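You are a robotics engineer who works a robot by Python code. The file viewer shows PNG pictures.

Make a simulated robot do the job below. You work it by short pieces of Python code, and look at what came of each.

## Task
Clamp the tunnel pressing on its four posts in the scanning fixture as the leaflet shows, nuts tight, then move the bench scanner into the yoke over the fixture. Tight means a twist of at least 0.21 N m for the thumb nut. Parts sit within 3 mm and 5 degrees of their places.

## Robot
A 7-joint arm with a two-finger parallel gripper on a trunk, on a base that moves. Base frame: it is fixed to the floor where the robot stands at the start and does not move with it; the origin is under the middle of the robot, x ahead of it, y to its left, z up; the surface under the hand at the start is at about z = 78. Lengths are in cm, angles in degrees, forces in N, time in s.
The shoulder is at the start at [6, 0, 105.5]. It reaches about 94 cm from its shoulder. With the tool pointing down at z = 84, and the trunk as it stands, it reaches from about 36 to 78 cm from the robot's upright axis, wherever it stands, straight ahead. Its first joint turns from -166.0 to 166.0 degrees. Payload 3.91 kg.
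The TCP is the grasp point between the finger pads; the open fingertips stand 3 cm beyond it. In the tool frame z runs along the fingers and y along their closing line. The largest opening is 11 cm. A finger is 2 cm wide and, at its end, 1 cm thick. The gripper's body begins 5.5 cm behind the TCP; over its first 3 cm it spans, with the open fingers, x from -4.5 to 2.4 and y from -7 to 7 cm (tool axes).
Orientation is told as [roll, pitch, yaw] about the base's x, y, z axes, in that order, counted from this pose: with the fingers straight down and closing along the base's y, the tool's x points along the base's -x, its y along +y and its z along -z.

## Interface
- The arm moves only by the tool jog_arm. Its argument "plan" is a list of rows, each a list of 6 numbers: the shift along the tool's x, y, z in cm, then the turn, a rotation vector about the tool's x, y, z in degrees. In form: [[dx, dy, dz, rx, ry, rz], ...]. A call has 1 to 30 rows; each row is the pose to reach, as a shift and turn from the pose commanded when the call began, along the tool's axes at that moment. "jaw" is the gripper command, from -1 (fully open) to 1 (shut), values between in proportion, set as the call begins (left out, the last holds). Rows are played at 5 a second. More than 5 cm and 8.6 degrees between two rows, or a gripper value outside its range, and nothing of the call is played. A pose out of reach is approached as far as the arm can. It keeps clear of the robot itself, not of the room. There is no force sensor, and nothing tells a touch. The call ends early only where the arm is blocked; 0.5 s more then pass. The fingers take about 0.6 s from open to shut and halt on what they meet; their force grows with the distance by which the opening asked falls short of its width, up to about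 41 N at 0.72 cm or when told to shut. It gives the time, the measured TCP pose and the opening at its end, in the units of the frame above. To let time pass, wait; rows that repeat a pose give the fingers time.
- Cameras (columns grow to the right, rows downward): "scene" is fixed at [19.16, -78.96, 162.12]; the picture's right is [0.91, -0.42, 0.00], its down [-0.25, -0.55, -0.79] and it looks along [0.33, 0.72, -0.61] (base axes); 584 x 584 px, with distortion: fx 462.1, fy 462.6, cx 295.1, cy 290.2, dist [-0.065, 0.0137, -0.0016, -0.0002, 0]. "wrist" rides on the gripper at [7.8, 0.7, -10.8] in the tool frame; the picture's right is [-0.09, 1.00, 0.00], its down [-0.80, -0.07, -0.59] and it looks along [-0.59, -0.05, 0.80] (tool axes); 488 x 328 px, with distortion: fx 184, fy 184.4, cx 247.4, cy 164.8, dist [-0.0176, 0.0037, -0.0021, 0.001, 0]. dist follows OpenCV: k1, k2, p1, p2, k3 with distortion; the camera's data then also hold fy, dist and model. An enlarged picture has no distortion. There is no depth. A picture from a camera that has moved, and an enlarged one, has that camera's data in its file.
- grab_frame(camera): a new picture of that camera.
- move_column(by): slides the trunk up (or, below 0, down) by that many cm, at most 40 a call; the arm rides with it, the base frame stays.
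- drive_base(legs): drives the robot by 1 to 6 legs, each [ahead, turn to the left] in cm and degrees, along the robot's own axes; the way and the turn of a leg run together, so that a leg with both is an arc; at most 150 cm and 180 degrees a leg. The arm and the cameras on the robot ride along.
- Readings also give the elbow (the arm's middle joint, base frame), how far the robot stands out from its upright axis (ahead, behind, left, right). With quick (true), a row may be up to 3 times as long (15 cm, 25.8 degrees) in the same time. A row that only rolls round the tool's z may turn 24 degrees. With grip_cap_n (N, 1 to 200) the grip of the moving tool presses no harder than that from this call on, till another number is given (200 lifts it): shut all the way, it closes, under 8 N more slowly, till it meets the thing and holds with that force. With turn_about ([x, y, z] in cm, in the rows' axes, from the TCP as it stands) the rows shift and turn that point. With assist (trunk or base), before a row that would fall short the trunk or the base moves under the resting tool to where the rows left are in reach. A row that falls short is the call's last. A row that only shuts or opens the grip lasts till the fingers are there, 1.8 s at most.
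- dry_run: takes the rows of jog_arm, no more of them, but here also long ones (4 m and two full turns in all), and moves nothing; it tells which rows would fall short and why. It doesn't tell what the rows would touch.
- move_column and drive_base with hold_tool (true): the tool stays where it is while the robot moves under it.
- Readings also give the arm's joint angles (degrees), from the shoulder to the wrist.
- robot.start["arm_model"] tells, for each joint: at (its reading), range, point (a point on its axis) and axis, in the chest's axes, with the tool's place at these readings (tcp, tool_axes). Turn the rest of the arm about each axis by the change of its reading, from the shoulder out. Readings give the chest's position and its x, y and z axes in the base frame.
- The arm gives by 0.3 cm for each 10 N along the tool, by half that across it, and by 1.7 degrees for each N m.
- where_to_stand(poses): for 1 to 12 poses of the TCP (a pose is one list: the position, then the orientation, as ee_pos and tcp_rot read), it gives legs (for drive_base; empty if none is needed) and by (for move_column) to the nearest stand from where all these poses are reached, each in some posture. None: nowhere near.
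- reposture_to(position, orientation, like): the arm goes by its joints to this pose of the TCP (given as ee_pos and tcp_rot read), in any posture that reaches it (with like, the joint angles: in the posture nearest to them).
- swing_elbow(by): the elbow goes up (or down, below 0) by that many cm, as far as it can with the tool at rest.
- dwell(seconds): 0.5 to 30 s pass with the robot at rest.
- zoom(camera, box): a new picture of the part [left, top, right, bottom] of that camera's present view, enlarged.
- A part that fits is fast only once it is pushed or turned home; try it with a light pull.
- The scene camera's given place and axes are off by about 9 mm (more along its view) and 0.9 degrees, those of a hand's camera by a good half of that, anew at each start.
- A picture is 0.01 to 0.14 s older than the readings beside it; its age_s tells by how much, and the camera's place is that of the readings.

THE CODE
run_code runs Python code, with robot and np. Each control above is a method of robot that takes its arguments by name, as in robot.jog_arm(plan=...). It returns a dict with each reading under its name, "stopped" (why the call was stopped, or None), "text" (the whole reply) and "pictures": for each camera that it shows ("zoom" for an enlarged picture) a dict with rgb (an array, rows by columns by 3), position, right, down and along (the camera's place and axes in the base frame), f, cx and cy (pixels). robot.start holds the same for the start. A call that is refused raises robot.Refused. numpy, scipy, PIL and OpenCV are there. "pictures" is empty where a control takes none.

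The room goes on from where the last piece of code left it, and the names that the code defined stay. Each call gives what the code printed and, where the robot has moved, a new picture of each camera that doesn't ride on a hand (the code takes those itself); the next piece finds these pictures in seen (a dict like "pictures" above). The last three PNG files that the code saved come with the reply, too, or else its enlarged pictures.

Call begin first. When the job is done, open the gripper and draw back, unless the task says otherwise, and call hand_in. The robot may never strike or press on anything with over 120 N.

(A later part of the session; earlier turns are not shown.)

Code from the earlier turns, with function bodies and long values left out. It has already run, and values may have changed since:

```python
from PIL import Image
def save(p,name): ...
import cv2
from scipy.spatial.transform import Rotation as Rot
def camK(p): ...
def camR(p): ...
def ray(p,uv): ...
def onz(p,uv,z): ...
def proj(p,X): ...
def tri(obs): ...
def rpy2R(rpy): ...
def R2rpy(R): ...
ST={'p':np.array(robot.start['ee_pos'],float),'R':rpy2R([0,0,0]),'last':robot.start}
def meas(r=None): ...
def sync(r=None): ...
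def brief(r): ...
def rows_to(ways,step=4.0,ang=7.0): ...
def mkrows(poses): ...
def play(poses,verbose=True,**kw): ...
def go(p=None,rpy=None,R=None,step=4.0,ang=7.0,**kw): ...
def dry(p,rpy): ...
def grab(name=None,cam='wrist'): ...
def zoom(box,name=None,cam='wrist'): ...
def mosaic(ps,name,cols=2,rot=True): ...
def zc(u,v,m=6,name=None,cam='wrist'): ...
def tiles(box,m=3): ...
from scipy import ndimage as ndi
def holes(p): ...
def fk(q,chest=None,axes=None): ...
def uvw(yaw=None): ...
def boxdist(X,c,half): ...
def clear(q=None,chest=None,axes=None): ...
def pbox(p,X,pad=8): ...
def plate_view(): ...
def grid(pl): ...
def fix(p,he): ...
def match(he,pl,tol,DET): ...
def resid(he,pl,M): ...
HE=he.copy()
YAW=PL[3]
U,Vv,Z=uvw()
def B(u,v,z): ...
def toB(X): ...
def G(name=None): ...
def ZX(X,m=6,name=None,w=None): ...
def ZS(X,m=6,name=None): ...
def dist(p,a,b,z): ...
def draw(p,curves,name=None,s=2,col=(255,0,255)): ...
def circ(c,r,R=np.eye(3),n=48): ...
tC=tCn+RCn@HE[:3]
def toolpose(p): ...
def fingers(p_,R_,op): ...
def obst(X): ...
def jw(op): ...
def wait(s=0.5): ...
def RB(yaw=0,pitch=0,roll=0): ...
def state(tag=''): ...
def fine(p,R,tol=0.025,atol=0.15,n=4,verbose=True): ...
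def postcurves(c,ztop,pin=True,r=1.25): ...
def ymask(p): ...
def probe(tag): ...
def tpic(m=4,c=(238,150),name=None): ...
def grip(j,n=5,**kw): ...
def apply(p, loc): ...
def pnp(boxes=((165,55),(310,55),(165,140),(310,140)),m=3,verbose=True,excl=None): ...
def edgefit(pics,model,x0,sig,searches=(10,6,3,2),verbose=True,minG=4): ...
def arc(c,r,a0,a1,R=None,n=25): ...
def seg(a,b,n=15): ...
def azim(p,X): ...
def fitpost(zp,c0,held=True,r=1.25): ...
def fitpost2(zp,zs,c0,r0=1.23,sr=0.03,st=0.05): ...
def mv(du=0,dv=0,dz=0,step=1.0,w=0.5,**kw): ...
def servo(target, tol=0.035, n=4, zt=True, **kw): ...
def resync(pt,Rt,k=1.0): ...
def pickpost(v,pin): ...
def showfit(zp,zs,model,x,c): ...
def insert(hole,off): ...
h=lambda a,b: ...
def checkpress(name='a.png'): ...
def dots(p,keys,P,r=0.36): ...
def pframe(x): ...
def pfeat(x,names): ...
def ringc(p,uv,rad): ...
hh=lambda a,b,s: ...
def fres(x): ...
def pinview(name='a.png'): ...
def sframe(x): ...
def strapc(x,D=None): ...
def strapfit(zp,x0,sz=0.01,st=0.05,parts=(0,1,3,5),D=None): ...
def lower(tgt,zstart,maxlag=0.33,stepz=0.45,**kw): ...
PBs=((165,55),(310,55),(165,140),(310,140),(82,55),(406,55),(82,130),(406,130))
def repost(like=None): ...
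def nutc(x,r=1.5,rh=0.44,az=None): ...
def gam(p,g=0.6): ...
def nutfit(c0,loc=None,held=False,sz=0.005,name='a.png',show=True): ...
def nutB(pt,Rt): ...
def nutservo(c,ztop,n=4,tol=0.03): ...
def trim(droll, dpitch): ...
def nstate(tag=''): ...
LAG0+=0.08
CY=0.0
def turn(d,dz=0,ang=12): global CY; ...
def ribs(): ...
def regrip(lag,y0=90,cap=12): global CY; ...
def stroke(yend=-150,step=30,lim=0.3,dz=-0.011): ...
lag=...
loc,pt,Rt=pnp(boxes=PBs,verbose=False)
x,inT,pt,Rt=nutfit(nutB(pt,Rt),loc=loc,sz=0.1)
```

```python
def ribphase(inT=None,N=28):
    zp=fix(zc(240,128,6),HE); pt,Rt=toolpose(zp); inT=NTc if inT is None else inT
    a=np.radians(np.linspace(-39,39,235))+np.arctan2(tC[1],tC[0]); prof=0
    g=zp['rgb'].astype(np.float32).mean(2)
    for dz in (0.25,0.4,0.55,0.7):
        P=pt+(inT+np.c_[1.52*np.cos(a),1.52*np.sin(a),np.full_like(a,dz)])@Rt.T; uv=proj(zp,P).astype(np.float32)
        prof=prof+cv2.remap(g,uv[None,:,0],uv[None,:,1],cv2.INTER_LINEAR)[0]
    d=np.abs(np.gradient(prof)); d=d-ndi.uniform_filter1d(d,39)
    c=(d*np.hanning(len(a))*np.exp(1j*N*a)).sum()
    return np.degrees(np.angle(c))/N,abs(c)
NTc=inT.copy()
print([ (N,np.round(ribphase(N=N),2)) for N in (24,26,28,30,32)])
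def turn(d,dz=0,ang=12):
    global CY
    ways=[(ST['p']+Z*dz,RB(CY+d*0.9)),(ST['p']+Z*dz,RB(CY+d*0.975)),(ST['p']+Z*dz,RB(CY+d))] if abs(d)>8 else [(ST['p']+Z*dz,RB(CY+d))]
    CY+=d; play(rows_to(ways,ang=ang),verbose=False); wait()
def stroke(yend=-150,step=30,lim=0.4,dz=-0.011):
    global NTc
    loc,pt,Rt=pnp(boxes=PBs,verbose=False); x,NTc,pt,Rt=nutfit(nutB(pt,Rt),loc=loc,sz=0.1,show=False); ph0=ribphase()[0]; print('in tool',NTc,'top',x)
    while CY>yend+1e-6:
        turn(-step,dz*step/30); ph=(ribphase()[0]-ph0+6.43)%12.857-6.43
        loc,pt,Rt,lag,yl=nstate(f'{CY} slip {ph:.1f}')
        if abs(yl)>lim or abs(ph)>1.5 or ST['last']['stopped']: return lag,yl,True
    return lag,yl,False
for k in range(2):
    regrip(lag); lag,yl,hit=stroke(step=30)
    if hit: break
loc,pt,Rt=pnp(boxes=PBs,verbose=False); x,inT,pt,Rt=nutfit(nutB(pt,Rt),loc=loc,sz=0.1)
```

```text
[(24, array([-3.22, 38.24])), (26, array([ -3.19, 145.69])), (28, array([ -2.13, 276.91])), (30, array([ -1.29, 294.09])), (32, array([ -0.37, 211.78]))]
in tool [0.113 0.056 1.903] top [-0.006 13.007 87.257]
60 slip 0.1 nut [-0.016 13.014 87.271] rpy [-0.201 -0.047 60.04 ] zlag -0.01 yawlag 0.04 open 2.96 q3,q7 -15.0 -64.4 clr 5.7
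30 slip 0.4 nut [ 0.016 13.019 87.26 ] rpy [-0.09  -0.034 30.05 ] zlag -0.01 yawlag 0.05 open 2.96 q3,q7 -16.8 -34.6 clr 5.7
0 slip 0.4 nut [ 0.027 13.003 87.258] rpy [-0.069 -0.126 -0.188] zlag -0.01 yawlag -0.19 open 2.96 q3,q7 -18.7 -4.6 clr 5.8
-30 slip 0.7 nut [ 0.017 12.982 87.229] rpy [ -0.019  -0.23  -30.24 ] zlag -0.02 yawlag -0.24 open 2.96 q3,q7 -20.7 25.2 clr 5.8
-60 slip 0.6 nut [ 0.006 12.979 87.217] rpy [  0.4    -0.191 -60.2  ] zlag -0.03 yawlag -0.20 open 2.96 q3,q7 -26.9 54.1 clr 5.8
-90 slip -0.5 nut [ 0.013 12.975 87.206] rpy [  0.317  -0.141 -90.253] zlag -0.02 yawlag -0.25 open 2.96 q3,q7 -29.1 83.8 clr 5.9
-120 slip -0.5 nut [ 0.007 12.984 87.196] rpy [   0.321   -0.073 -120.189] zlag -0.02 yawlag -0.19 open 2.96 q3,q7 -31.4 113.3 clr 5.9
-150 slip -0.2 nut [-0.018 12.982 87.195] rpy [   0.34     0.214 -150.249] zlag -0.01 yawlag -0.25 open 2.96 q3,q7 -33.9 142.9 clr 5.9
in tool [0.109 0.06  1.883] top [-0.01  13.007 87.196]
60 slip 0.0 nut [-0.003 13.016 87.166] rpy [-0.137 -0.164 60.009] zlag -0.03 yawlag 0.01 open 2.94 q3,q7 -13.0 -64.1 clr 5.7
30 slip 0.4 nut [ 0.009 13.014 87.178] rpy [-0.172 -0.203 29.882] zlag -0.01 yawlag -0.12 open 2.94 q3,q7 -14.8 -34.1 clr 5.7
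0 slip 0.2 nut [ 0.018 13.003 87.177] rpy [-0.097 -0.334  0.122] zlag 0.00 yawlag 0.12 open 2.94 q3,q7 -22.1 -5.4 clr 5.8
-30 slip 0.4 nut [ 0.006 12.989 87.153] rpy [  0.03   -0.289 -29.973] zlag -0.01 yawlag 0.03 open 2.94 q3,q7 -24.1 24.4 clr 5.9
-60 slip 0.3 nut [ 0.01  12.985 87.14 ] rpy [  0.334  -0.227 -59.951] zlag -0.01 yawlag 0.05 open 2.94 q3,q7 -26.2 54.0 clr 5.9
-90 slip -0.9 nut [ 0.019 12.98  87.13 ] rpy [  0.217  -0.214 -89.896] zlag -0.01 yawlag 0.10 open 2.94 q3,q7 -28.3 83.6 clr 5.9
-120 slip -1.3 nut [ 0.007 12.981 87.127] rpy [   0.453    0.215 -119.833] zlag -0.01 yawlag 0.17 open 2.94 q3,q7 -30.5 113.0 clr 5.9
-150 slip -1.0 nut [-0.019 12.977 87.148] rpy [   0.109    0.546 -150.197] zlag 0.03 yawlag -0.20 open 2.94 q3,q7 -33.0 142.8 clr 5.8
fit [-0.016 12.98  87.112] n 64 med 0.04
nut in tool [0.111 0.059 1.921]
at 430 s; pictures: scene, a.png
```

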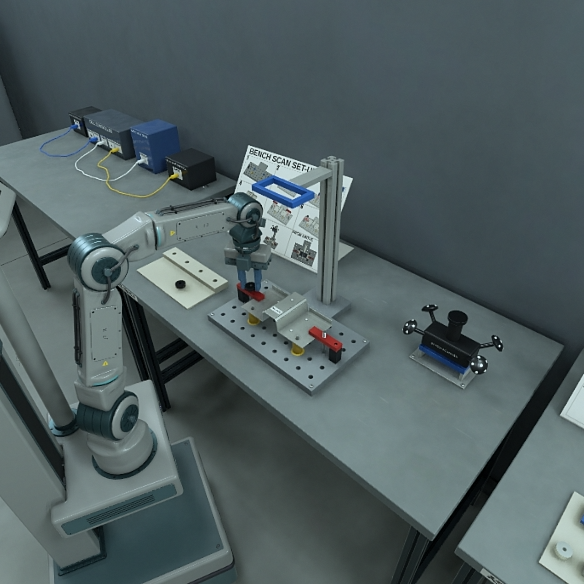

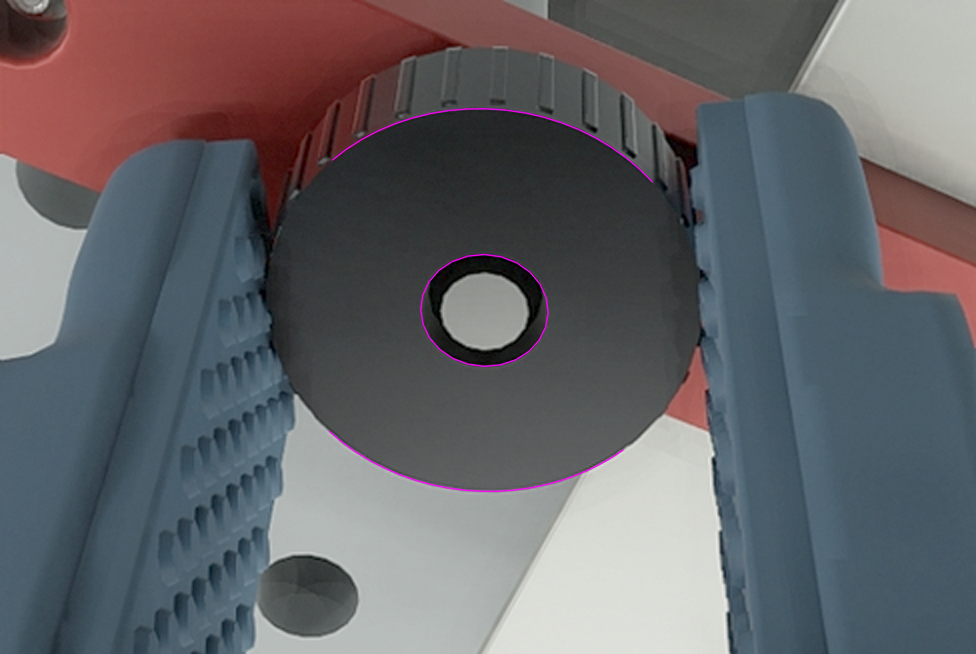

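```python
def stroke(yend=-150,step=20,lim=0.4,dz=-0.011):
    global NTc
    loc,pt,Rt=pnp(boxes=PBs,verbose=False); x,NTc,pt,Rt=nutfit(nutB(pt,Rt),loc=loc,sz=0.1,show=False); ph0=ribphase(N=30)[0]; print('in tool',NTc,'top',x)
    while CY>yend+1e-6:
        turn(-step,dz*step/30); ph=(ribphase(N=30)[0]-ph0+6)%12-6
        loc,pt,Rt,lag,yl=nstate(f'{CY} slip {ph:.1f}')
        if abs(yl)>lim or abs(ph)>2 or ST['last']['stopped']: return lag,yl,True
    return lag,yl,False
for k in range(2):
    regrip(lag); lag,yl,hit=stroke(step=20)
    if hit: break
loc,pt,Rt=pnp(boxes=PBs,verbose=False); x,inT,pt,Rt=nutfit(nutB(pt,Rt),loc=loc,sz=0.1)
zs=ZS(B(0,13,86),6); Image.fromarray(draw(gam(zs),[],s=5)[1000:1900,1000:1900]).save('b.png')
```

```text
in tool [0.077 0.055 2.   ] top [-0.016 12.996 87.103]
70 slip 0.1 nut [-0.025 12.966 87.23 ] rpy [-0.253  0.102 69.863] zlag 0.09 yawlag -0.14 open 2.93 q3,q7 -10.9 -73.5 clr 5.7
50 slip 0.2 nut [-0.032 12.986 87.225] rpy [-0.279  0.041 49.954] zlag 0.09 yawlag -0.05 open 2.93 q3,q7 -16.2 -54.3 clr 5.8
30 slip -0.0 nut [-0.02  12.994 87.203] rpy [-0.188 -0.186 29.833] zlag 0.08 yawlag -0.17 open 2.93 q3,q7 -17.5 -34.4 clr 5.7
10 slip -0.1 nut [-0.018 13.005 87.211] rpy [-0.234 -0.127  9.926] zlag 0.09 yawlag -0.07 open 2.93 q3,q7 -18.7 -14.7 clr 5.8
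-10 slip -0.3 nut [-0.022 13.009 87.2  ] rpy [ -0.037  -0.325 -10.026] zlag 0.09 yawlag -0.03 open 2.93 q3,q7 -20.0 5.1 clr 5.8
-30 slip 0.1 nut [-0.016 13.006 87.178] rpy [  0.014  -0.372 -30.287] zlag 0.08 yawlag -0.29 open 2.93 q3,q7 -21.3 25.2 clr 5.8
-50 slip -0.2 nut [-0.02  13.008 87.157] rpy [  0.24   -0.242 -50.225] zlag 0.06 yawlag -0.22 open 2.93 q3,q7 -22.6 44.9 clr 5.9
-70 slip -0.5 nut [-0.018 13.013 87.157] rpy [  0.367  -0.256 -70.275] zlag 0.07 yawlag -0.27 open 2.93 q3,q7 -24.0 64.8 clr 5.8
-90 slip -0.9 nut [ 0.008 13.01  87.141] rpy [  0.439  -0.005 -90.066] zlag 0.06 yawlag -0.07 open 2.93 q3,q7 -29.7 83.5 clr 6.0
-110 slip -0.9 nut [ 0.011 13.008 87.134] rpy [   0.502    0.239 -110.309] zlag 0.06 yawlag -0.31 open 2.93 q3,q7 -31.2 103.5 clr 5.9
-130 slip -1.1 nut [ 0.013 13.003 87.12 ] rpy [   0.531    0.369 -130.248] zlag 0.05 yawlag -0.25 open 2.93 q3,q7 -32.8 123.2 clr 5.9
-150 slip -1.8 nut [-0.002 12.988 87.127] rpy [   0.123    0.568 -149.848] zlag 0.07 yawlag 0.15 open 2.92 q3,q7 -34.4 142.2 clr 5.9
in tool [0.091 0.062 1.966] top [-0.029 12.987 87.043]
70 slip -0.4 nut [-0.023 12.965 87.137] rpy [-0.132 -0.034 69.83 ] zlag 0.02 yawlag -0.17 open 2.96 q3,q7 -13.4 -74.0 clr 5.7
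50 slip -0.3 nut [-0.045 12.981 87.139] rpy [-0.41  -0.361 49.956] zlag 0.03 yawlag -0.04 open 2.92 q3,q7 -14.5 -54.3 clr 5.8
30 slip -1.0 nut [-0.036 12.987 87.142] rpy [-0.052 -0.376 30.015] zlag 0.04 yawlag 0.02 open 2.93 q3,q7 -15.7 -34.5 clr 5.7
10 slip 4.1 nut [-0.067 12.992 87.184] rpy [ 0.011 -0.302  9.866] zlag 0.09 yawlag -0.13 open 2.85 q3,q7 -16.9 -14.5 clr 5.8
fit [ 0.034 13.005 86.988] n 65 med 0.22
nut in tool [0.007 0.055 2.082]
at 473 s; pictures: scene, a.png, b.png
```

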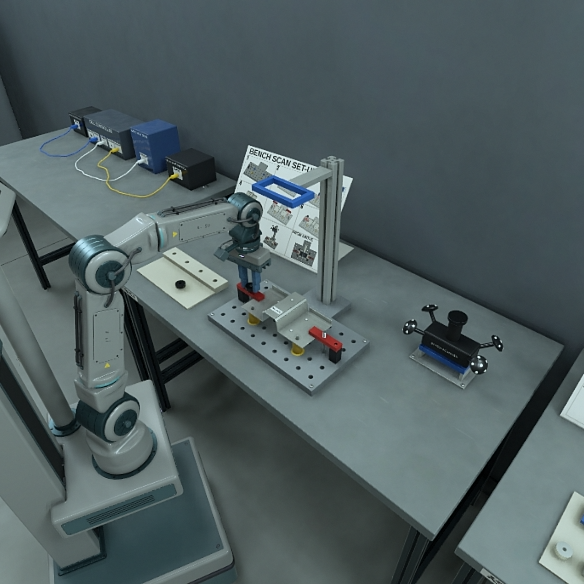

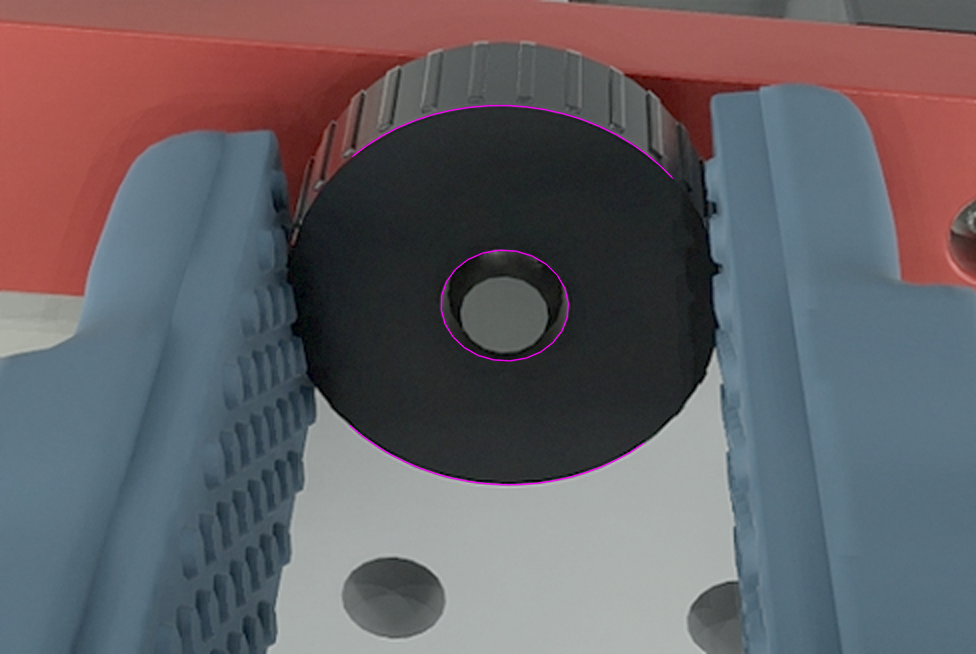

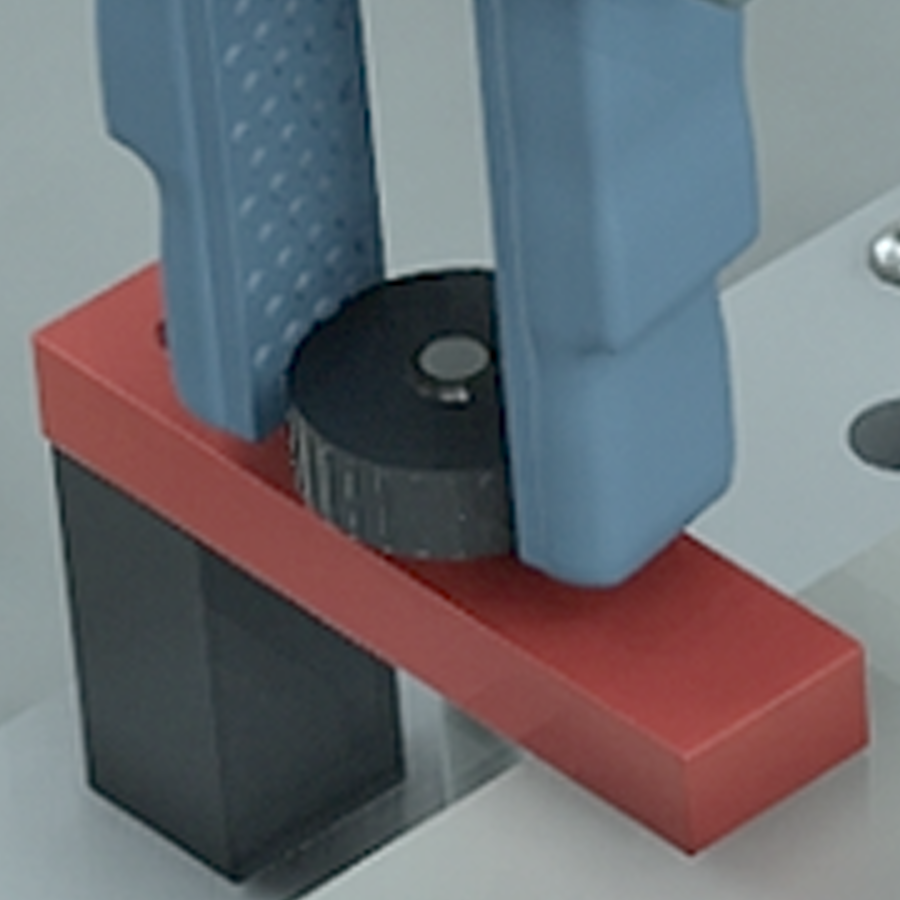

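```python
grip(jw(4.4),5); mv(dz=2.3,step=1,w=0); state()
go(B(-6,24,93),R=RB(45),verbose=False)
go(B(-7.9,36,97),R=RB(90),verbose=False); repost()
go(B(-7.95,35.8,85),step=3,verbose=False); wait(); state()
x,inT,pt,Rt=nutfit([-8.0,35.95,80.19],sz=0.1)
d=toB(B(*x))-toB(pt+Rt@np.array([0.1,0.058,1.9])); print(d)
```

```text
B [-0.052 12.912 91.2  ] rot [-0.2  -0.3   9.97] open 4.38 lag [-0.06 -0.02 -0.07] clr 4.3
t=479.5 pos=[32.18, 33.47, 97.06] rot=[-0.2, 0.1, 111.6] open=4.38 q=[-49.3, 6.2, 3.1, 79.1, -0.5, 94.6, -59.4] stop=None [10.96, 6.01, 110.89] [-0.0, 0.09, 73.6]
 B [-7.891 35.865 84.99 ] rot [-0.2   0.1  89.87] open 4.38 lag [ 0.06  0.06 -0.01] clr 24.6
fit [-8.069 35.859 80.177] n 65 med 0.23
nut in tool [0.046 0.087 4.863]
[-0.019  0.05  -2.963]
at 482 s; pictures: scene, a.png
```

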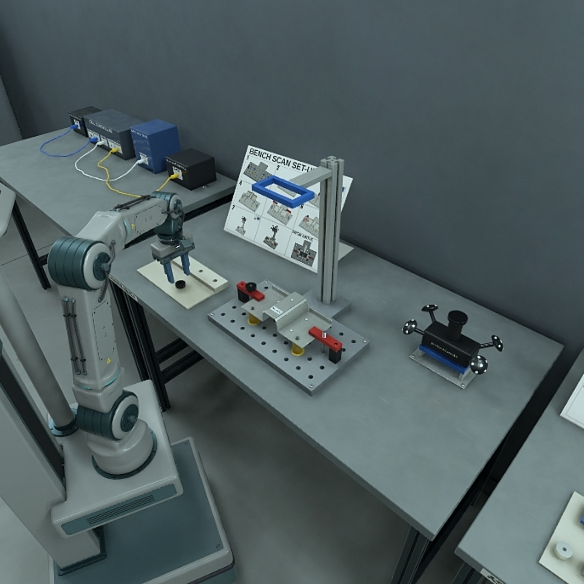

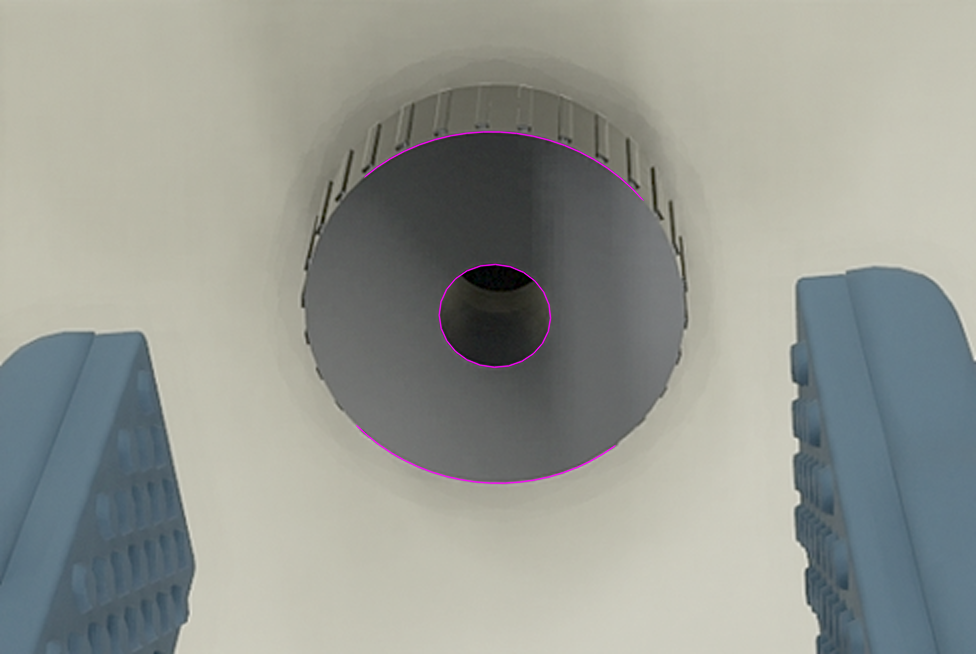

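```python
mv(*d,step=1)
for i in range(3):
    x,inT,pt,Rt=nutfit(x,sz=0.1); d=toB(B(*x))-toB(pt+Rt@np.array([0.1,0.058,1.9])); print(d)
    if np.linalg.norm(d[:2])<0.05 and abs(d[2])<0.1: break
    mv(*d)
grip(1,6,grip_cap_n=20); wait(); state()
mv(dz=3,step=1); x,inT,pt,Rt=nutfit(toB(meas()[0]+meas()[1]@inT),sz=0.1); NT=inT.copy()
go(B(-11,28,91),R=RB(60),step=3,verbose=False); go(B(-12,5,91),R=RB(0),step=3,verbose=False); state(); go(B(-12,-15,91.2),step=3,verbose=False); state(); print(ST['last']['joint angles'])
for u,v in ((-7,-14.5),(-3,-13.7),(0.05,-13.05)):
    go(B(u,v,91.1),step=2,verbose=False); state()
    if min(clear().values())<1.2: break
wait(); CY=0.0
loc,pt,Rt=nutservo([0,-13.0],87.18+1.5+0.25)
x,inT,pt,Rt=nutfit(nutB(pt,Rt),loc=loc,sz=0.1)
zs=ZS(B(0,-13,87),6); Image.fromarray(draw(gam(zs),[circ(B(*x),1.5),circ(B(0,-13,87.18),0.3),circ(B(0,-13,85.5),0.4)],s=5)[1000:1900,1000:1900]).save('b.png')
```

```text
fit [-8.061 35.796 80.113] n 64 med 0.02
nut in tool [0.175 0.024 1.858]
[ 0.034 -0.074  0.042]
fit [-8.051 35.842 80.248] n 64 med 0.04
nut in tool [0.05  0.032 1.938]
[ 0.027  0.05  -0.038]
fit [-8.05  35.826 80.262] n 65 med 0.01
nut in tool [0.086 0.06  1.884]
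[-0.002  0.014  0.016]
 B [-7.937 35.776 82.07 ] rot [-0.2   0.2  89.87] open 2.9 lag [-0.03 -0.05  0.03] clr 25.1
fit [-8.115 35.971 83.011] n 65 med 0.03
nut in tool [0.091 0.059 1.88 ]
 B [-12.024   4.884  90.95 ] rot [0.   0.   0.07] open 2.9 lag [-0.02 -0.12 -0.05] clr 5.9
 B [-12.052 -15.01   91.33 ] rot [0.1  0.   0.17] open 2.9 lag [-0.05 -0.01  0.13] clr 9.0
[-9.5, 9.2, -35.1, 86.5, 5.4, 86.0, -47.4]
 B [ -6.899 -14.372  91.04 ] rot [0.1  0.   0.17] open 2.9 lag [ 0.1   0.13 -0.06] clr 5.7
 B [ -3.054 -13.773  90.97 ] rot [0.1  0.   0.17] open 2.9 lag [-0.05 -0.07 -0.13] clr 3.5
 B [  0.141 -13.184  91.12 ] rot [0.1  0.   0.17] open 2.9 lag [ 0.09 -0.13  0.02] clr 2.4
  nut [ -0.032 -13.061  89.197] [0.144 0.147 0.077]
  nut [ -0.02  -12.92   88.978] [0.134 0.167 0.072]
  nut [  0.057 -12.997  88.949] [0.173 0.152 0.081]
  nut [ -0.103 -13.011  88.913] [0.15  0.131 0.068]
  nut [  0.056 -13.013  88.973] [0.157 0.162 0.071]
fit [  0.066 -13.016  88.95 ] n 65 med 0.03
nut in tool [0.081 0.056 1.903]
at 502 s; pictures: scene, a.png, b.png
```

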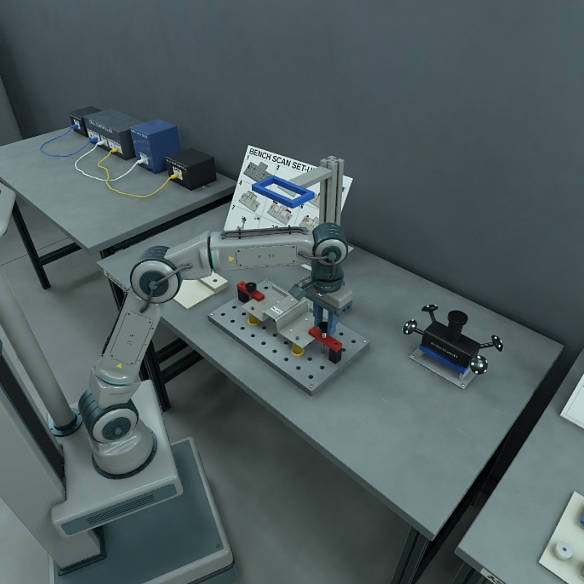

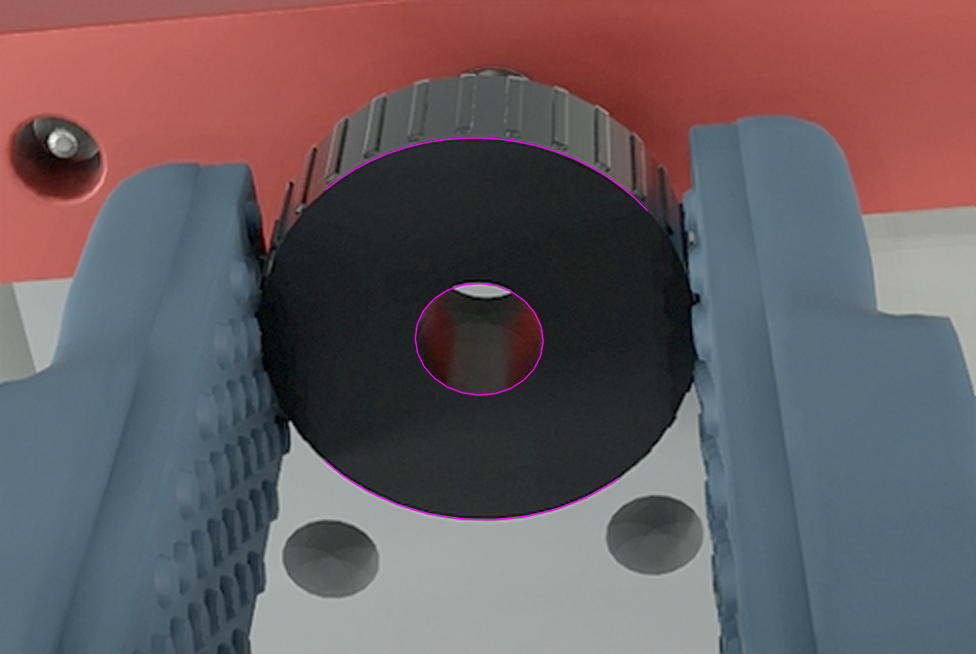

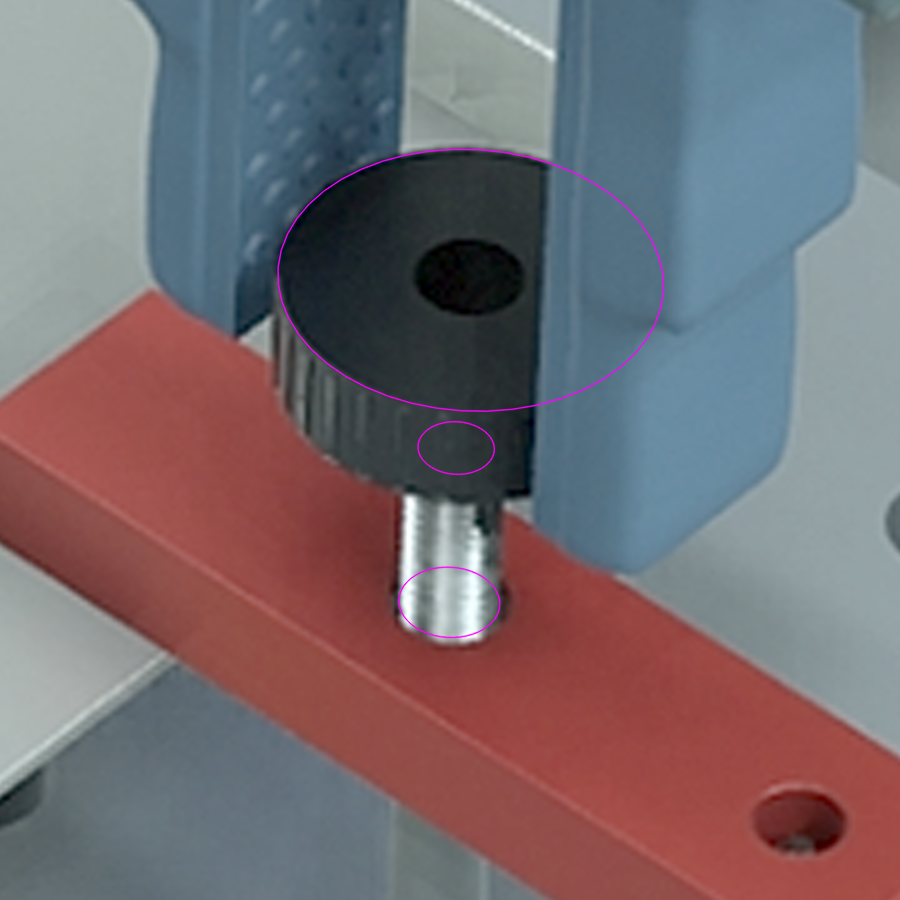

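```python
mv(du=-0.05,dz=-0.2); loc,pt,Rt=pnp(boxes=PBs,verbose=False); print(nutB(pt,Rt)); LAG0=toB(pt)[2]-toB(ST['p'])[2]; print(LAG0)
for i in range(10):
    mv(dz=-0.2 if nutB(pt,Rt)[2]>87.7 else -0.12); loc,pt,Rt,lag,yl=nstate()
    if lag>0.17: break
x,inT,pt,Rt=nutfit(nutB(pt,Rt),loc=loc,sz=0.1)
```

```text
[  0.001 -12.93   88.752]
0.04945741402487158
 nut [ -0.068 -12.996  88.533] rpy [0.107 0.158 0.083] zlag -0.02 yawlag 0.08 open 2.9 q3,q7 -33.6 -41.3 clr 2.9
 nut [ -0.047 -13.01   88.34 ] rpy [0.166 0.154 0.083] zlag -0.01 yawlag 0.08 open 2.9 q3,q7 -33.6 -41.3 clr 3.0
 nut [ -0.038 -13.016  88.146] rpy [0.158 0.127 0.084] zlag -0.01 yawlag 0.08 open 2.9 q3,q7 -33.6 -41.3 clr 3.1
 nut [ -0.025 -13.004  87.925] rpy [0.105 0.121 0.086] zlag -0.03 yawlag 0.09 open 2.9 q3,q7 -33.5 -41.4 clr 3.3
 nut [ -0.018 -13.015  87.735] rpy [0.137 0.121 0.092] zlag -0.02 yawlag 0.09 open 2.9 q3,q7 -33.5 -41.4 clr 3.4
 nut [  0.005 -12.987  87.532] rpy [0.129 0.097 0.103] zlag -0.02 yawlag 0.10 open 2.95 q3,q7 -33.5 -41.3 clr 3.6
 nut [  0.006 -12.988  87.529] rpy [0.116 0.076 0.107] zlag 0.10 yawlag 0.11 open 2.95 q3,q7 -33.5 -41.3 clr 3.6
 nut [  0.003 -12.986  87.535] rpy [0.091 0.026 0.108] zlag 0.22 yawlag 0.11 open 2.95 q3,q7 -33.5 -41.3 clr 3.6
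fit [  0.021 -12.985  87.493] n 64 med 0.07
nut in tool [0.073 0.059 1.923]
at 511 s; pictures: scene, a.png
```

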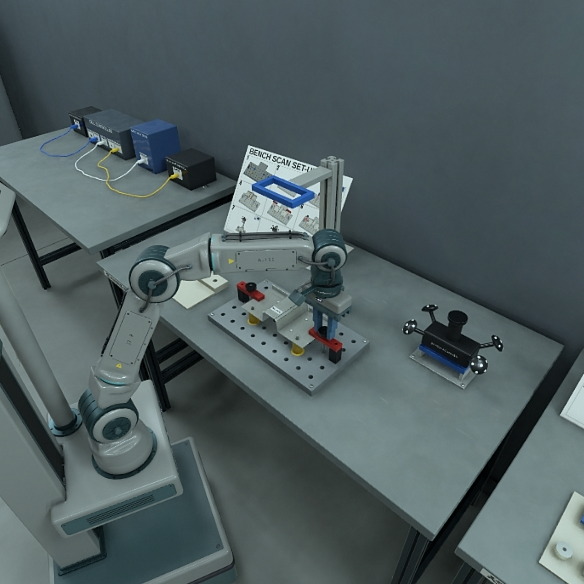

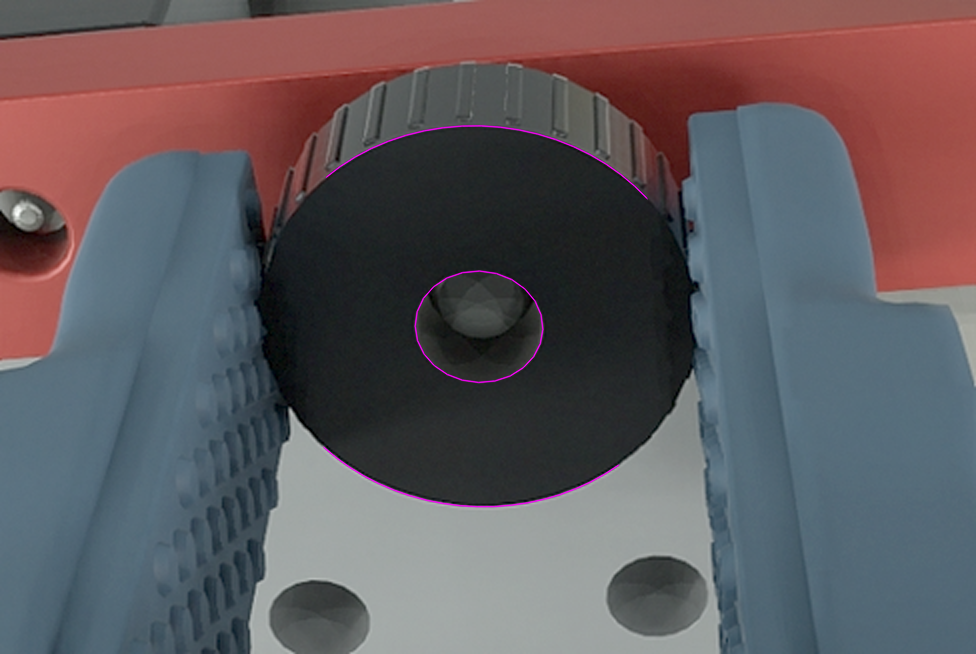

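```python
lag,yl,hit=stroke(step=50,dz=0)
for k in range(4):
    if hit or min(clear().values())<1.5: break
    regrip(lag); lag,yl,hit=stroke(step=80)
loc,pt,Rt=pnp(boxes=PBs,verbose=False); x,inT,pt,Rt=nutfit(nutB(pt,Rt),loc=loc,sz=0.1)
```

```text
in tool [0.071 0.059 1.927] top [  0.025 -12.986  87.488]
-50.0 slip 0.4 nut [  0.005 -12.978  87.515] rpy [  0.09   -0.252 -49.864] zlag 0.20 yawlag 0.14 open 2.95 q3,q7 -44.1 5.3 clr 3.6
-100.0 slip -0.3 nut [  0.034 -12.986  87.449] rpy [  0.153  -0.202 -99.868] zlag 0.14 yawlag 0.13 open 2.95 q3,q7 -55.0 51.1 clr 3.7
-150.0 slip 0.2 nut [ -0.001 -13.015  87.463] rpy [   0.217    0.276 -149.981] zlag 0.15 yawlag 0.02 open 2.95 q3,q7 -64.6 97.3 clr 3.8
in tool [0.094 0.056 1.874] top [ -0.013 -12.958  87.41 ]
10 slip -0.3 nut [  0.026 -12.981  87.395] rpy [-0.167 -0.237  9.796] zlag -0.04 yawlag -0.20 open 2.95 q3,q7 -31.4 -50.4 clr 3.8
-70 slip -0.2 nut [ -0.002 -12.991  87.329] rpy [  0.32   -0.261 -70.094] zlag -0.07 yawlag -0.09 open 2.95 q3,q7 -47.1 24.3 clr 3.8
-150 slip -0.9 nut [ -0.021 -13.013  87.319] rpy [   0.236    0.41  -150.48 ] zlag -0.06 yawlag -0.48 open 2.95 q3,q7 -65.4 97.4 clr 4.0
fit [ -0.022 -13.018  87.347] n 64 med 0.06
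nut in tool [0.089 0.062 1.852]
at 532 s; pictures: scene, a.png
```

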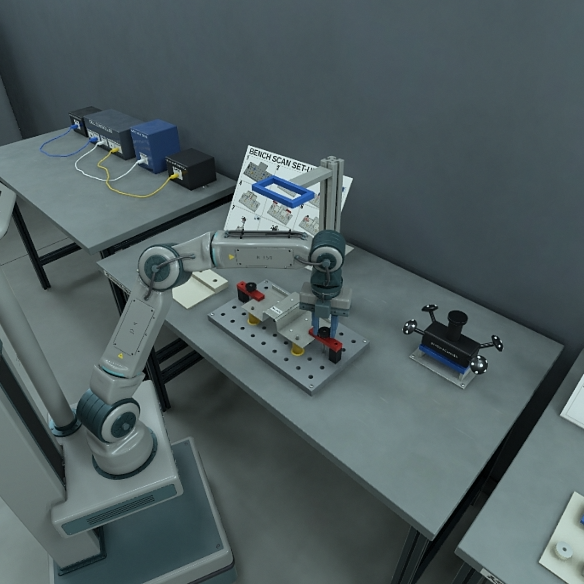

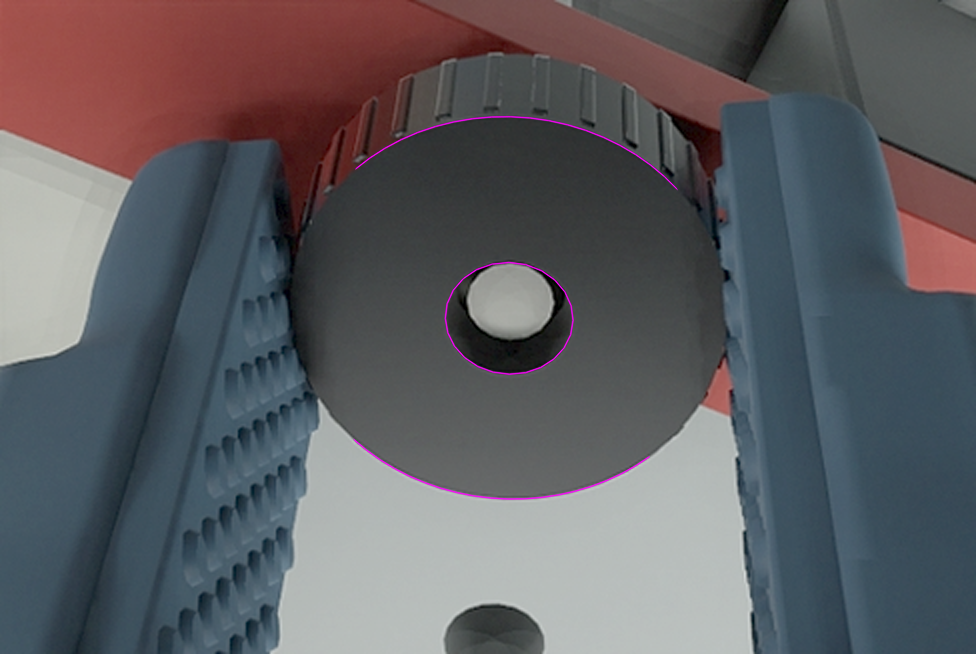

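```python
def stroke(yend=-150,step=20,lim=0.45,dz=-0.011):
    global NTc
    loc,pt,Rt=pnp(boxes=PBs,verbose=False); x,NTc,pt,Rt=nutfit(nutB(pt,Rt),loc=loc,sz=0.1,show=False); ph0=ribphase(N=30)[0]; print('in tool',NTc,'top',x)
    while CY>yend+1e-6:
        turn(-step,dz*step/30); ph=(ribphase(N=30)[0]-ph0+6)%12-6
        loc,pt,Rt,lag,yl=nstate(f'{CY} slip {ph:.1f}')
        if yl>lim or abs(ph)>2 or ST['last']['stopped']: return lag,yl,True
    return lag,yl,False
for k in range(3):
    regrip(lag); lag,yl,hit=stroke(step=80)
    if hit or min(clear().values())<1.5: break
loc,pt,Rt=pnp(boxes=PBs,verbose=False); x,inT,pt,Rt=nutfit(nutB(pt,Rt),loc=loc,sz=0.1)
```

```text
in tool [0.091 0.061 1.876] top [ -0.007 -12.954  87.334]
10 slip 0.0 nut [  0.02  -12.981  87.318] rpy [-0.019 -0.229 10.053] zlag -0.03 yawlag 0.05 open 2.94 q3,q7 -30.4 -50.4 clr 3.7
-70 slip 0.3 nut [  0.014 -13.012  87.269] rpy [  0.061  -0.071 -70.213] zlag -0.05 yawlag -0.21 open 2.98 q3,q7 -46.2 24.8 clr 3.7
-150 slip -0.4 nut [ -0.019 -13.017  87.239] rpy [   0.246    0.392 -150.25 ] zlag -0.05 yawlag -0.25 open 2.95 q3,q7 -65.2 97.2 clr 3.9
in tool [0.117 0.062 1.819] top [ -0.019 -12.958  87.263]
10 slip 0.0 nut [  0.045 -12.978  87.191] rpy [ 0.09  -0.211 10.013] zlag -0.07 yawlag 0.01 open 2.93 q3,q7 -29.8 -50.2 clr 3.9
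-70 slip -0.1 nut [  0.005 -13.012  87.133] rpy [  0.239  -0.098 -70.228] zlag -0.09 yawlag -0.23 open 2.97 q3,q7 -47.5 24.2 clr 3.9
-150 slip -0.7 nut [ -0.026 -13.022  87.133] rpy [   0.041    0.26  -150.333] zlag -0.07 yawlag -0.33 open 2.97 q3,q7 -64.6 97.4 clr 4.1
in tool [0.095 0.055 1.836] top [ -0.007 -12.947  87.15 ]
10 slip 0.3 nut [  0.029 -12.986  87.104] rpy [ 0.154 -0.056  9.736] zlag -0.06 yawlag -0.26 open 2.94 q3,q7 -29.9 -50.0 clr 3.9
-70 slip -0.4 nut [  0.001 -12.992  87.062] rpy [  0.082   0.147 -69.92 ] zlag -0.08 yawlag 0.08 open 2.94 q3,q7 -45.7 24.5 clr 3.8
-150 slip -0.9 nut [ -0.02  -13.017  87.047] rpy [   0.242    0.151 -150.204] zlag -0.06 yawlag -0.20 open 2.94 q3,q7 -64.7 97.4 clr 4.1
fit [ -0.018 -13.023  87.096] n 65 med 0.21
nut in tool [0.09  0.066 1.831]
at 578 s; pictures: scene, a.png
```

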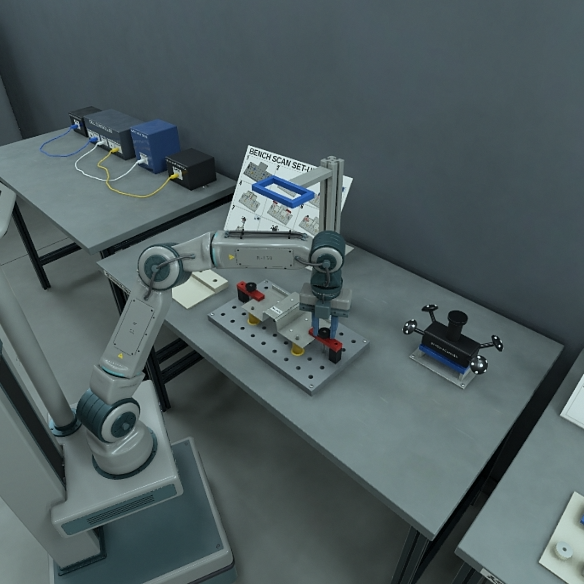

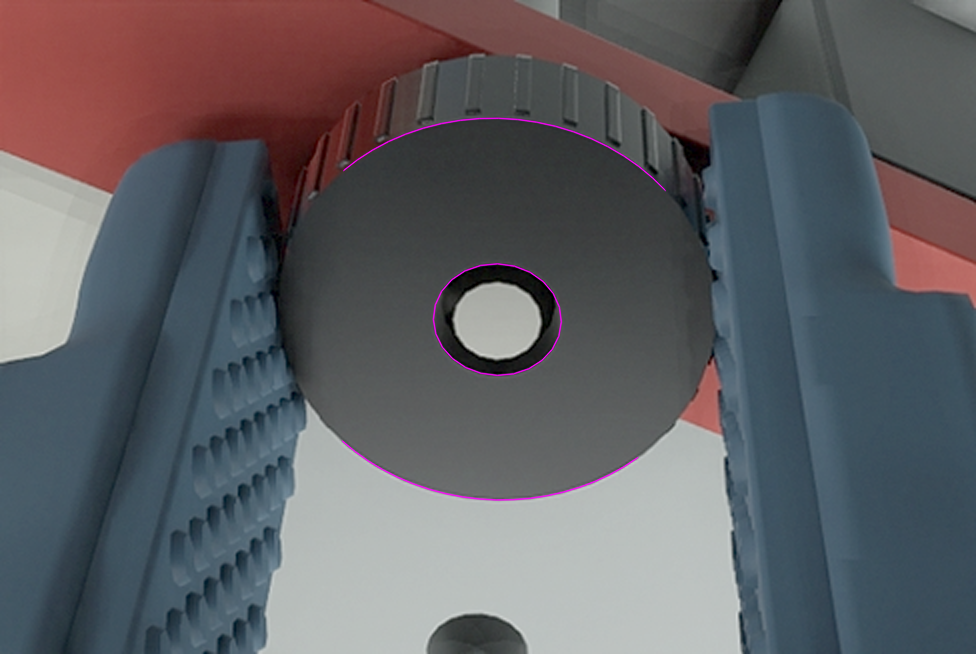

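```python
regrip(lag); lag,yl,hit=stroke(step=40)
if not hit:
    regrip(lag); lag,yl,hit=stroke(step=10)
loc,pt,Rt=pnp(boxes=PBs,verbose=False); x,inT,pt,Rt=nutfit(nutB(pt,Rt),loc=loc,sz=0.1)
```

```text
in tool [0.115 0.061 1.816] top [ -0.015 -12.956  87.086]
50 slip -0.3 nut [  0.022 -12.948  87.   ] rpy [-0.016  0.088 50.053] zlag -0.10 yawlag 0.05 open 2.93 q3,q7 -24.1 -88.5 clr 4.1
10 slip 0.0 nut [  0.045 -12.98   87.007] rpy [-0.056 -0.261  9.917] zlag -0.07 yawlag -0.08 open 2.93 q3,q7 -30.1 -50.2 clr 4.1
-30 slip -0.1 nut [  0.031 -12.982  86.99 ] rpy [ -0.085  -0.034 -29.802] zlag -0.08 yawlag 0.20 open 2.93 q3,q7 -38.3 -12.9 clr 4.0
-70 slip -0.2 nut [  0.005 -13.02   86.98 ] rpy [  0.082  -0.07  -69.882] zlag -0.07 yawlag 0.12 open 2.93 q3,q7 -47.3 24.0 clr 4.0
-110 slip -0.7 nut [ -0.004 -13.016  86.973] rpy [   0.082   -0.141 -110.391] zlag -0.06 yawlag -0.39 open 2.93 q3,q7 -54.7 61.7 clr 4.1
-150 slip -0.5 nut [ -0.026 -13.025  86.962] rpy [   0.102   -0.047 -149.893] zlag -0.06 yawlag 0.11 open 2.93 q3,q7 -63.9 97.4 clr 4.2
in tool [0.066 0.053 1.842] top [ -0.008 -12.96   87.001]
80 slip 0.0 nut [ -0.009 -12.983  86.962] rpy [-0.1    0.149 79.89 ] zlag -0.06 yawlag -0.11 open 2.96 q3,q7 -16.8 -116.2 clr 4.3
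70 slip -0.3 nut [ -0.01  -12.978  86.957] rpy [-0.143  0.219 70.256] zlag -0.06 yawlag 0.26 open 2.96 q3,q7 -20.6 -107.6 clr 4.0
60 slip -0.3 nut [ -0.018 -12.984  86.954] rpy [-0.182  0.183 59.999] zlag -0.06 yawlag -0.00 open 2.96 q3,q7 -22.1 -97.8 clr 4.0
50 slip -0.3 nut [ -0.009 -12.979  86.953] rpy [-0.169  0.277 49.823] zlag -0.05 yawlag -0.18 open 2.96 q3,q7 -23.6 -88.0 clr 4.0
40 slip 0.1 nut [ -0.001 -12.983  86.965] rpy [-0.11   0.238 39.933] zlag -0.04 yawlag -0.07 open 2.96 q3,q7 -25.1 -78.6 clr 4.0
30 slip -0.2 nut [ -0.    -12.99   86.969] rpy [-0.073  0.002 30.183] zlag -0.03 yawlag 0.18 open 2.96 q3,q7 -26.5 -69.4 clr 4.0
20 slip -0.8 nut [ -0.019 -12.998  86.979] rpy [-0.008 -0.079 20.092] zlag -0.02 yawlag 0.09 open 2.96 q3,q7 -28.0 -59.8 clr 4.0
10 slip -3.0 nut [ -0.076 -13.004  86.979] rpy [ 0.042 -0.072  9.985] zlag -0.01 yawlag -0.02 open 2.91 q3,q7 -29.5 -50.1 clr 3.9
fit [  0.034 -12.983  86.985] n 65 med 0.23
nut in tool [-0.021  0.06   1.875]
at 616 s; pictures: scene, a.png
```

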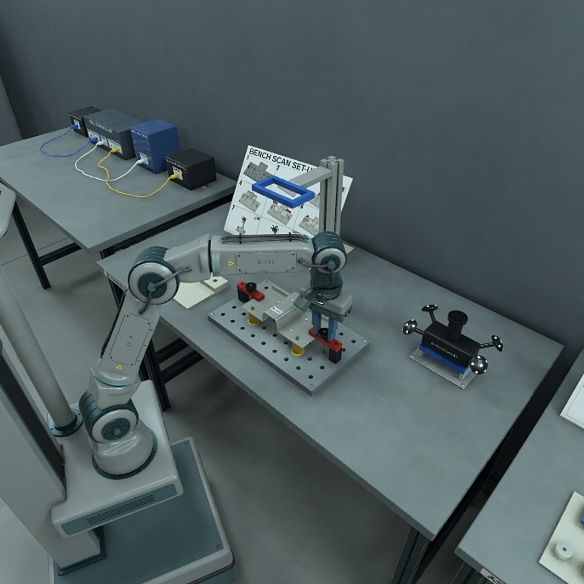

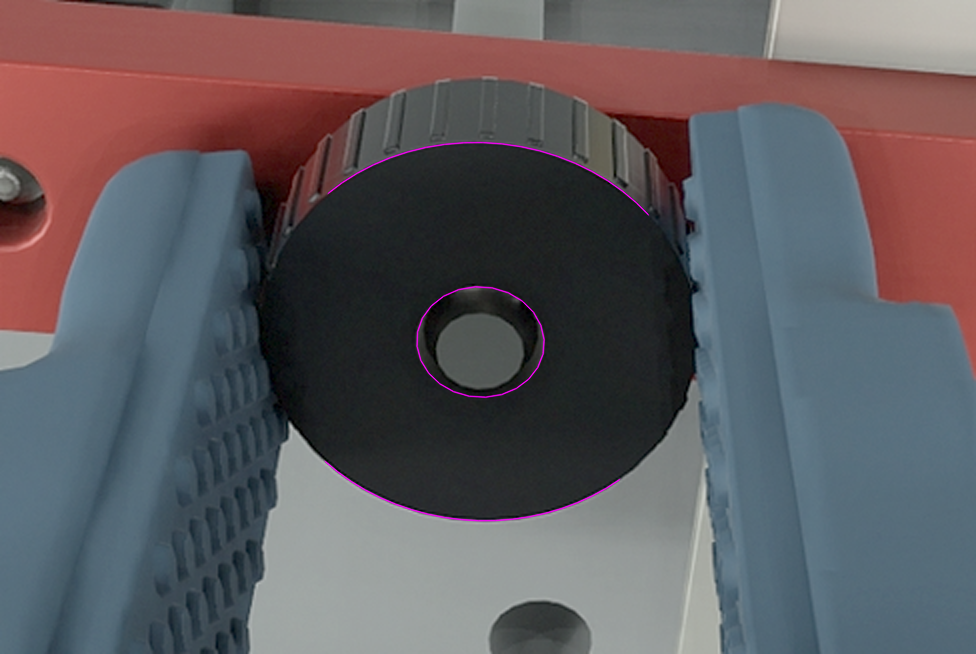

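```python
def nutangle(loc,c):
    zp=fix(fix(zc(240,128,6),HE),loc); az=azim(zp,B(*c))
    mod=lambda x,k:[circ(B(*x[:3]),0.44,n=24)[:],arc(B(*x[:3]),1.5,az+180-45,az+180+45,n=20),arc(B(*x[:3]),1.5,az-45,az+45,n=20)]
    x=edgefit([gam(zp)],lambda x,k:mod(x,k)[1:]+[arc(B(*x[:3]),0.44,az-100,az+100,n=16)],c,[0.3,0.3,0.01],searches=(8,4,2),verbose=False)
    a=np.radians(az+np.linspace(-36,36,217)); g=zp['rgb'].astype(np.float32).mean(2); prof=0
    for dz in (0.25,0.4,0.55,0.7):
        P=B(*x)+1.52*(np.outer(np.cos(a),U)+np.outer(np.sin(a),Vv))-Z*dz; uv=proj(zp,P).astype(np.float32)
        prof=prof+cv2.remap(g,uv[None,:,0],uv[None,:,1],cv2.INTER_LINEAR)[0]
    d=np.abs(np.gradient(prof)); d=d-ndi.uniform_filter1d(d,36)
    cc=(d*np.hanning(len(a))*np.exp(1j*30*a)).sum()
    return np.degrees(np.angle(cc))/30,x
LOG=[]
def tstep(d,c,tag=''):
    global CY
    CY+=d; n=max(1,int(abs(d)/1.0))
    if d: play([(ST['p'],RB(CY-d+d*(i+1)/n)) for i in range(n)],verbose=False)
    wait(0.6)
    loc,pt,Rt=pnp(boxes=PBs,verbose=False); yl=np.degrees(Rot.from_matrix(Rt@ST['R'].T).as_rotvec()[2]); an,x=nutangle(loc,c)
    print(tag,'cmd %.1f lag %.2f nutphase %.1f'%(CY,yl,an),'nut',x,'tool',toB(pt),'open',ST['last']['opening'],'read',round(ST['last']['tcp_rot'][2]-YAW-CY,2))
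    return yl,an
grip(jw(4.2),4); turn(25)
c=[0,-13,87.0]
for i in range(8): tstep(-2,c,'open')
```

```text
open cmd 33.0 lag 0.21 nutphase 2.0 nut [  0.014 -12.976  86.999] tool [  0.061 -12.956  88.893] open 4.25 read 0.17
open cmd 31.0 lag 0.20 nutphase 2.2 nut [  0.017 -12.98   86.999] tool [  0.077 -12.96   88.876] open 4.25 read 0.27
open cmd 29.0 lag 0.18 nutphase 2.5 nut [  0.021 -12.976  86.999] tool [  0.087 -12.97   88.861] open 4.25 read 0.27
open cmd 27.0 lag 0.17 nutphase 2.1 nut [  0.022 -12.98   86.999] tool [  0.094 -12.99   88.929] open 4.25 read 0.17
open cmd 25.0 lag 0.17 nutphase 2.0 nut [  0.02  -12.981  86.999] tool [  0.1   -13.003  88.909] open 4.25 read 0.17
open cmd 23.0 lag 0.18 nutphase 2.1 nut [  0.025 -12.98   87.   ] tool [  0.045 -12.935  88.902] open 4.25 read 0.17
open cmd 21.0 lag -0.12 nutphase 2.4 nut [  0.02  -12.98   86.999] tool [  0.025 -13.025  88.876] open 4.25 read -0.03
open cmd 19.0 lag 0.11 nutphase 2.2 nut [  0.025 -12.979  86.999] tool [  0.045 -13.018  88.861] open 4.25 read 0.17
at 630 s; pictures: scene, 2532_zoom.png, 2533_zoom.png, 2534_zoom.png
```

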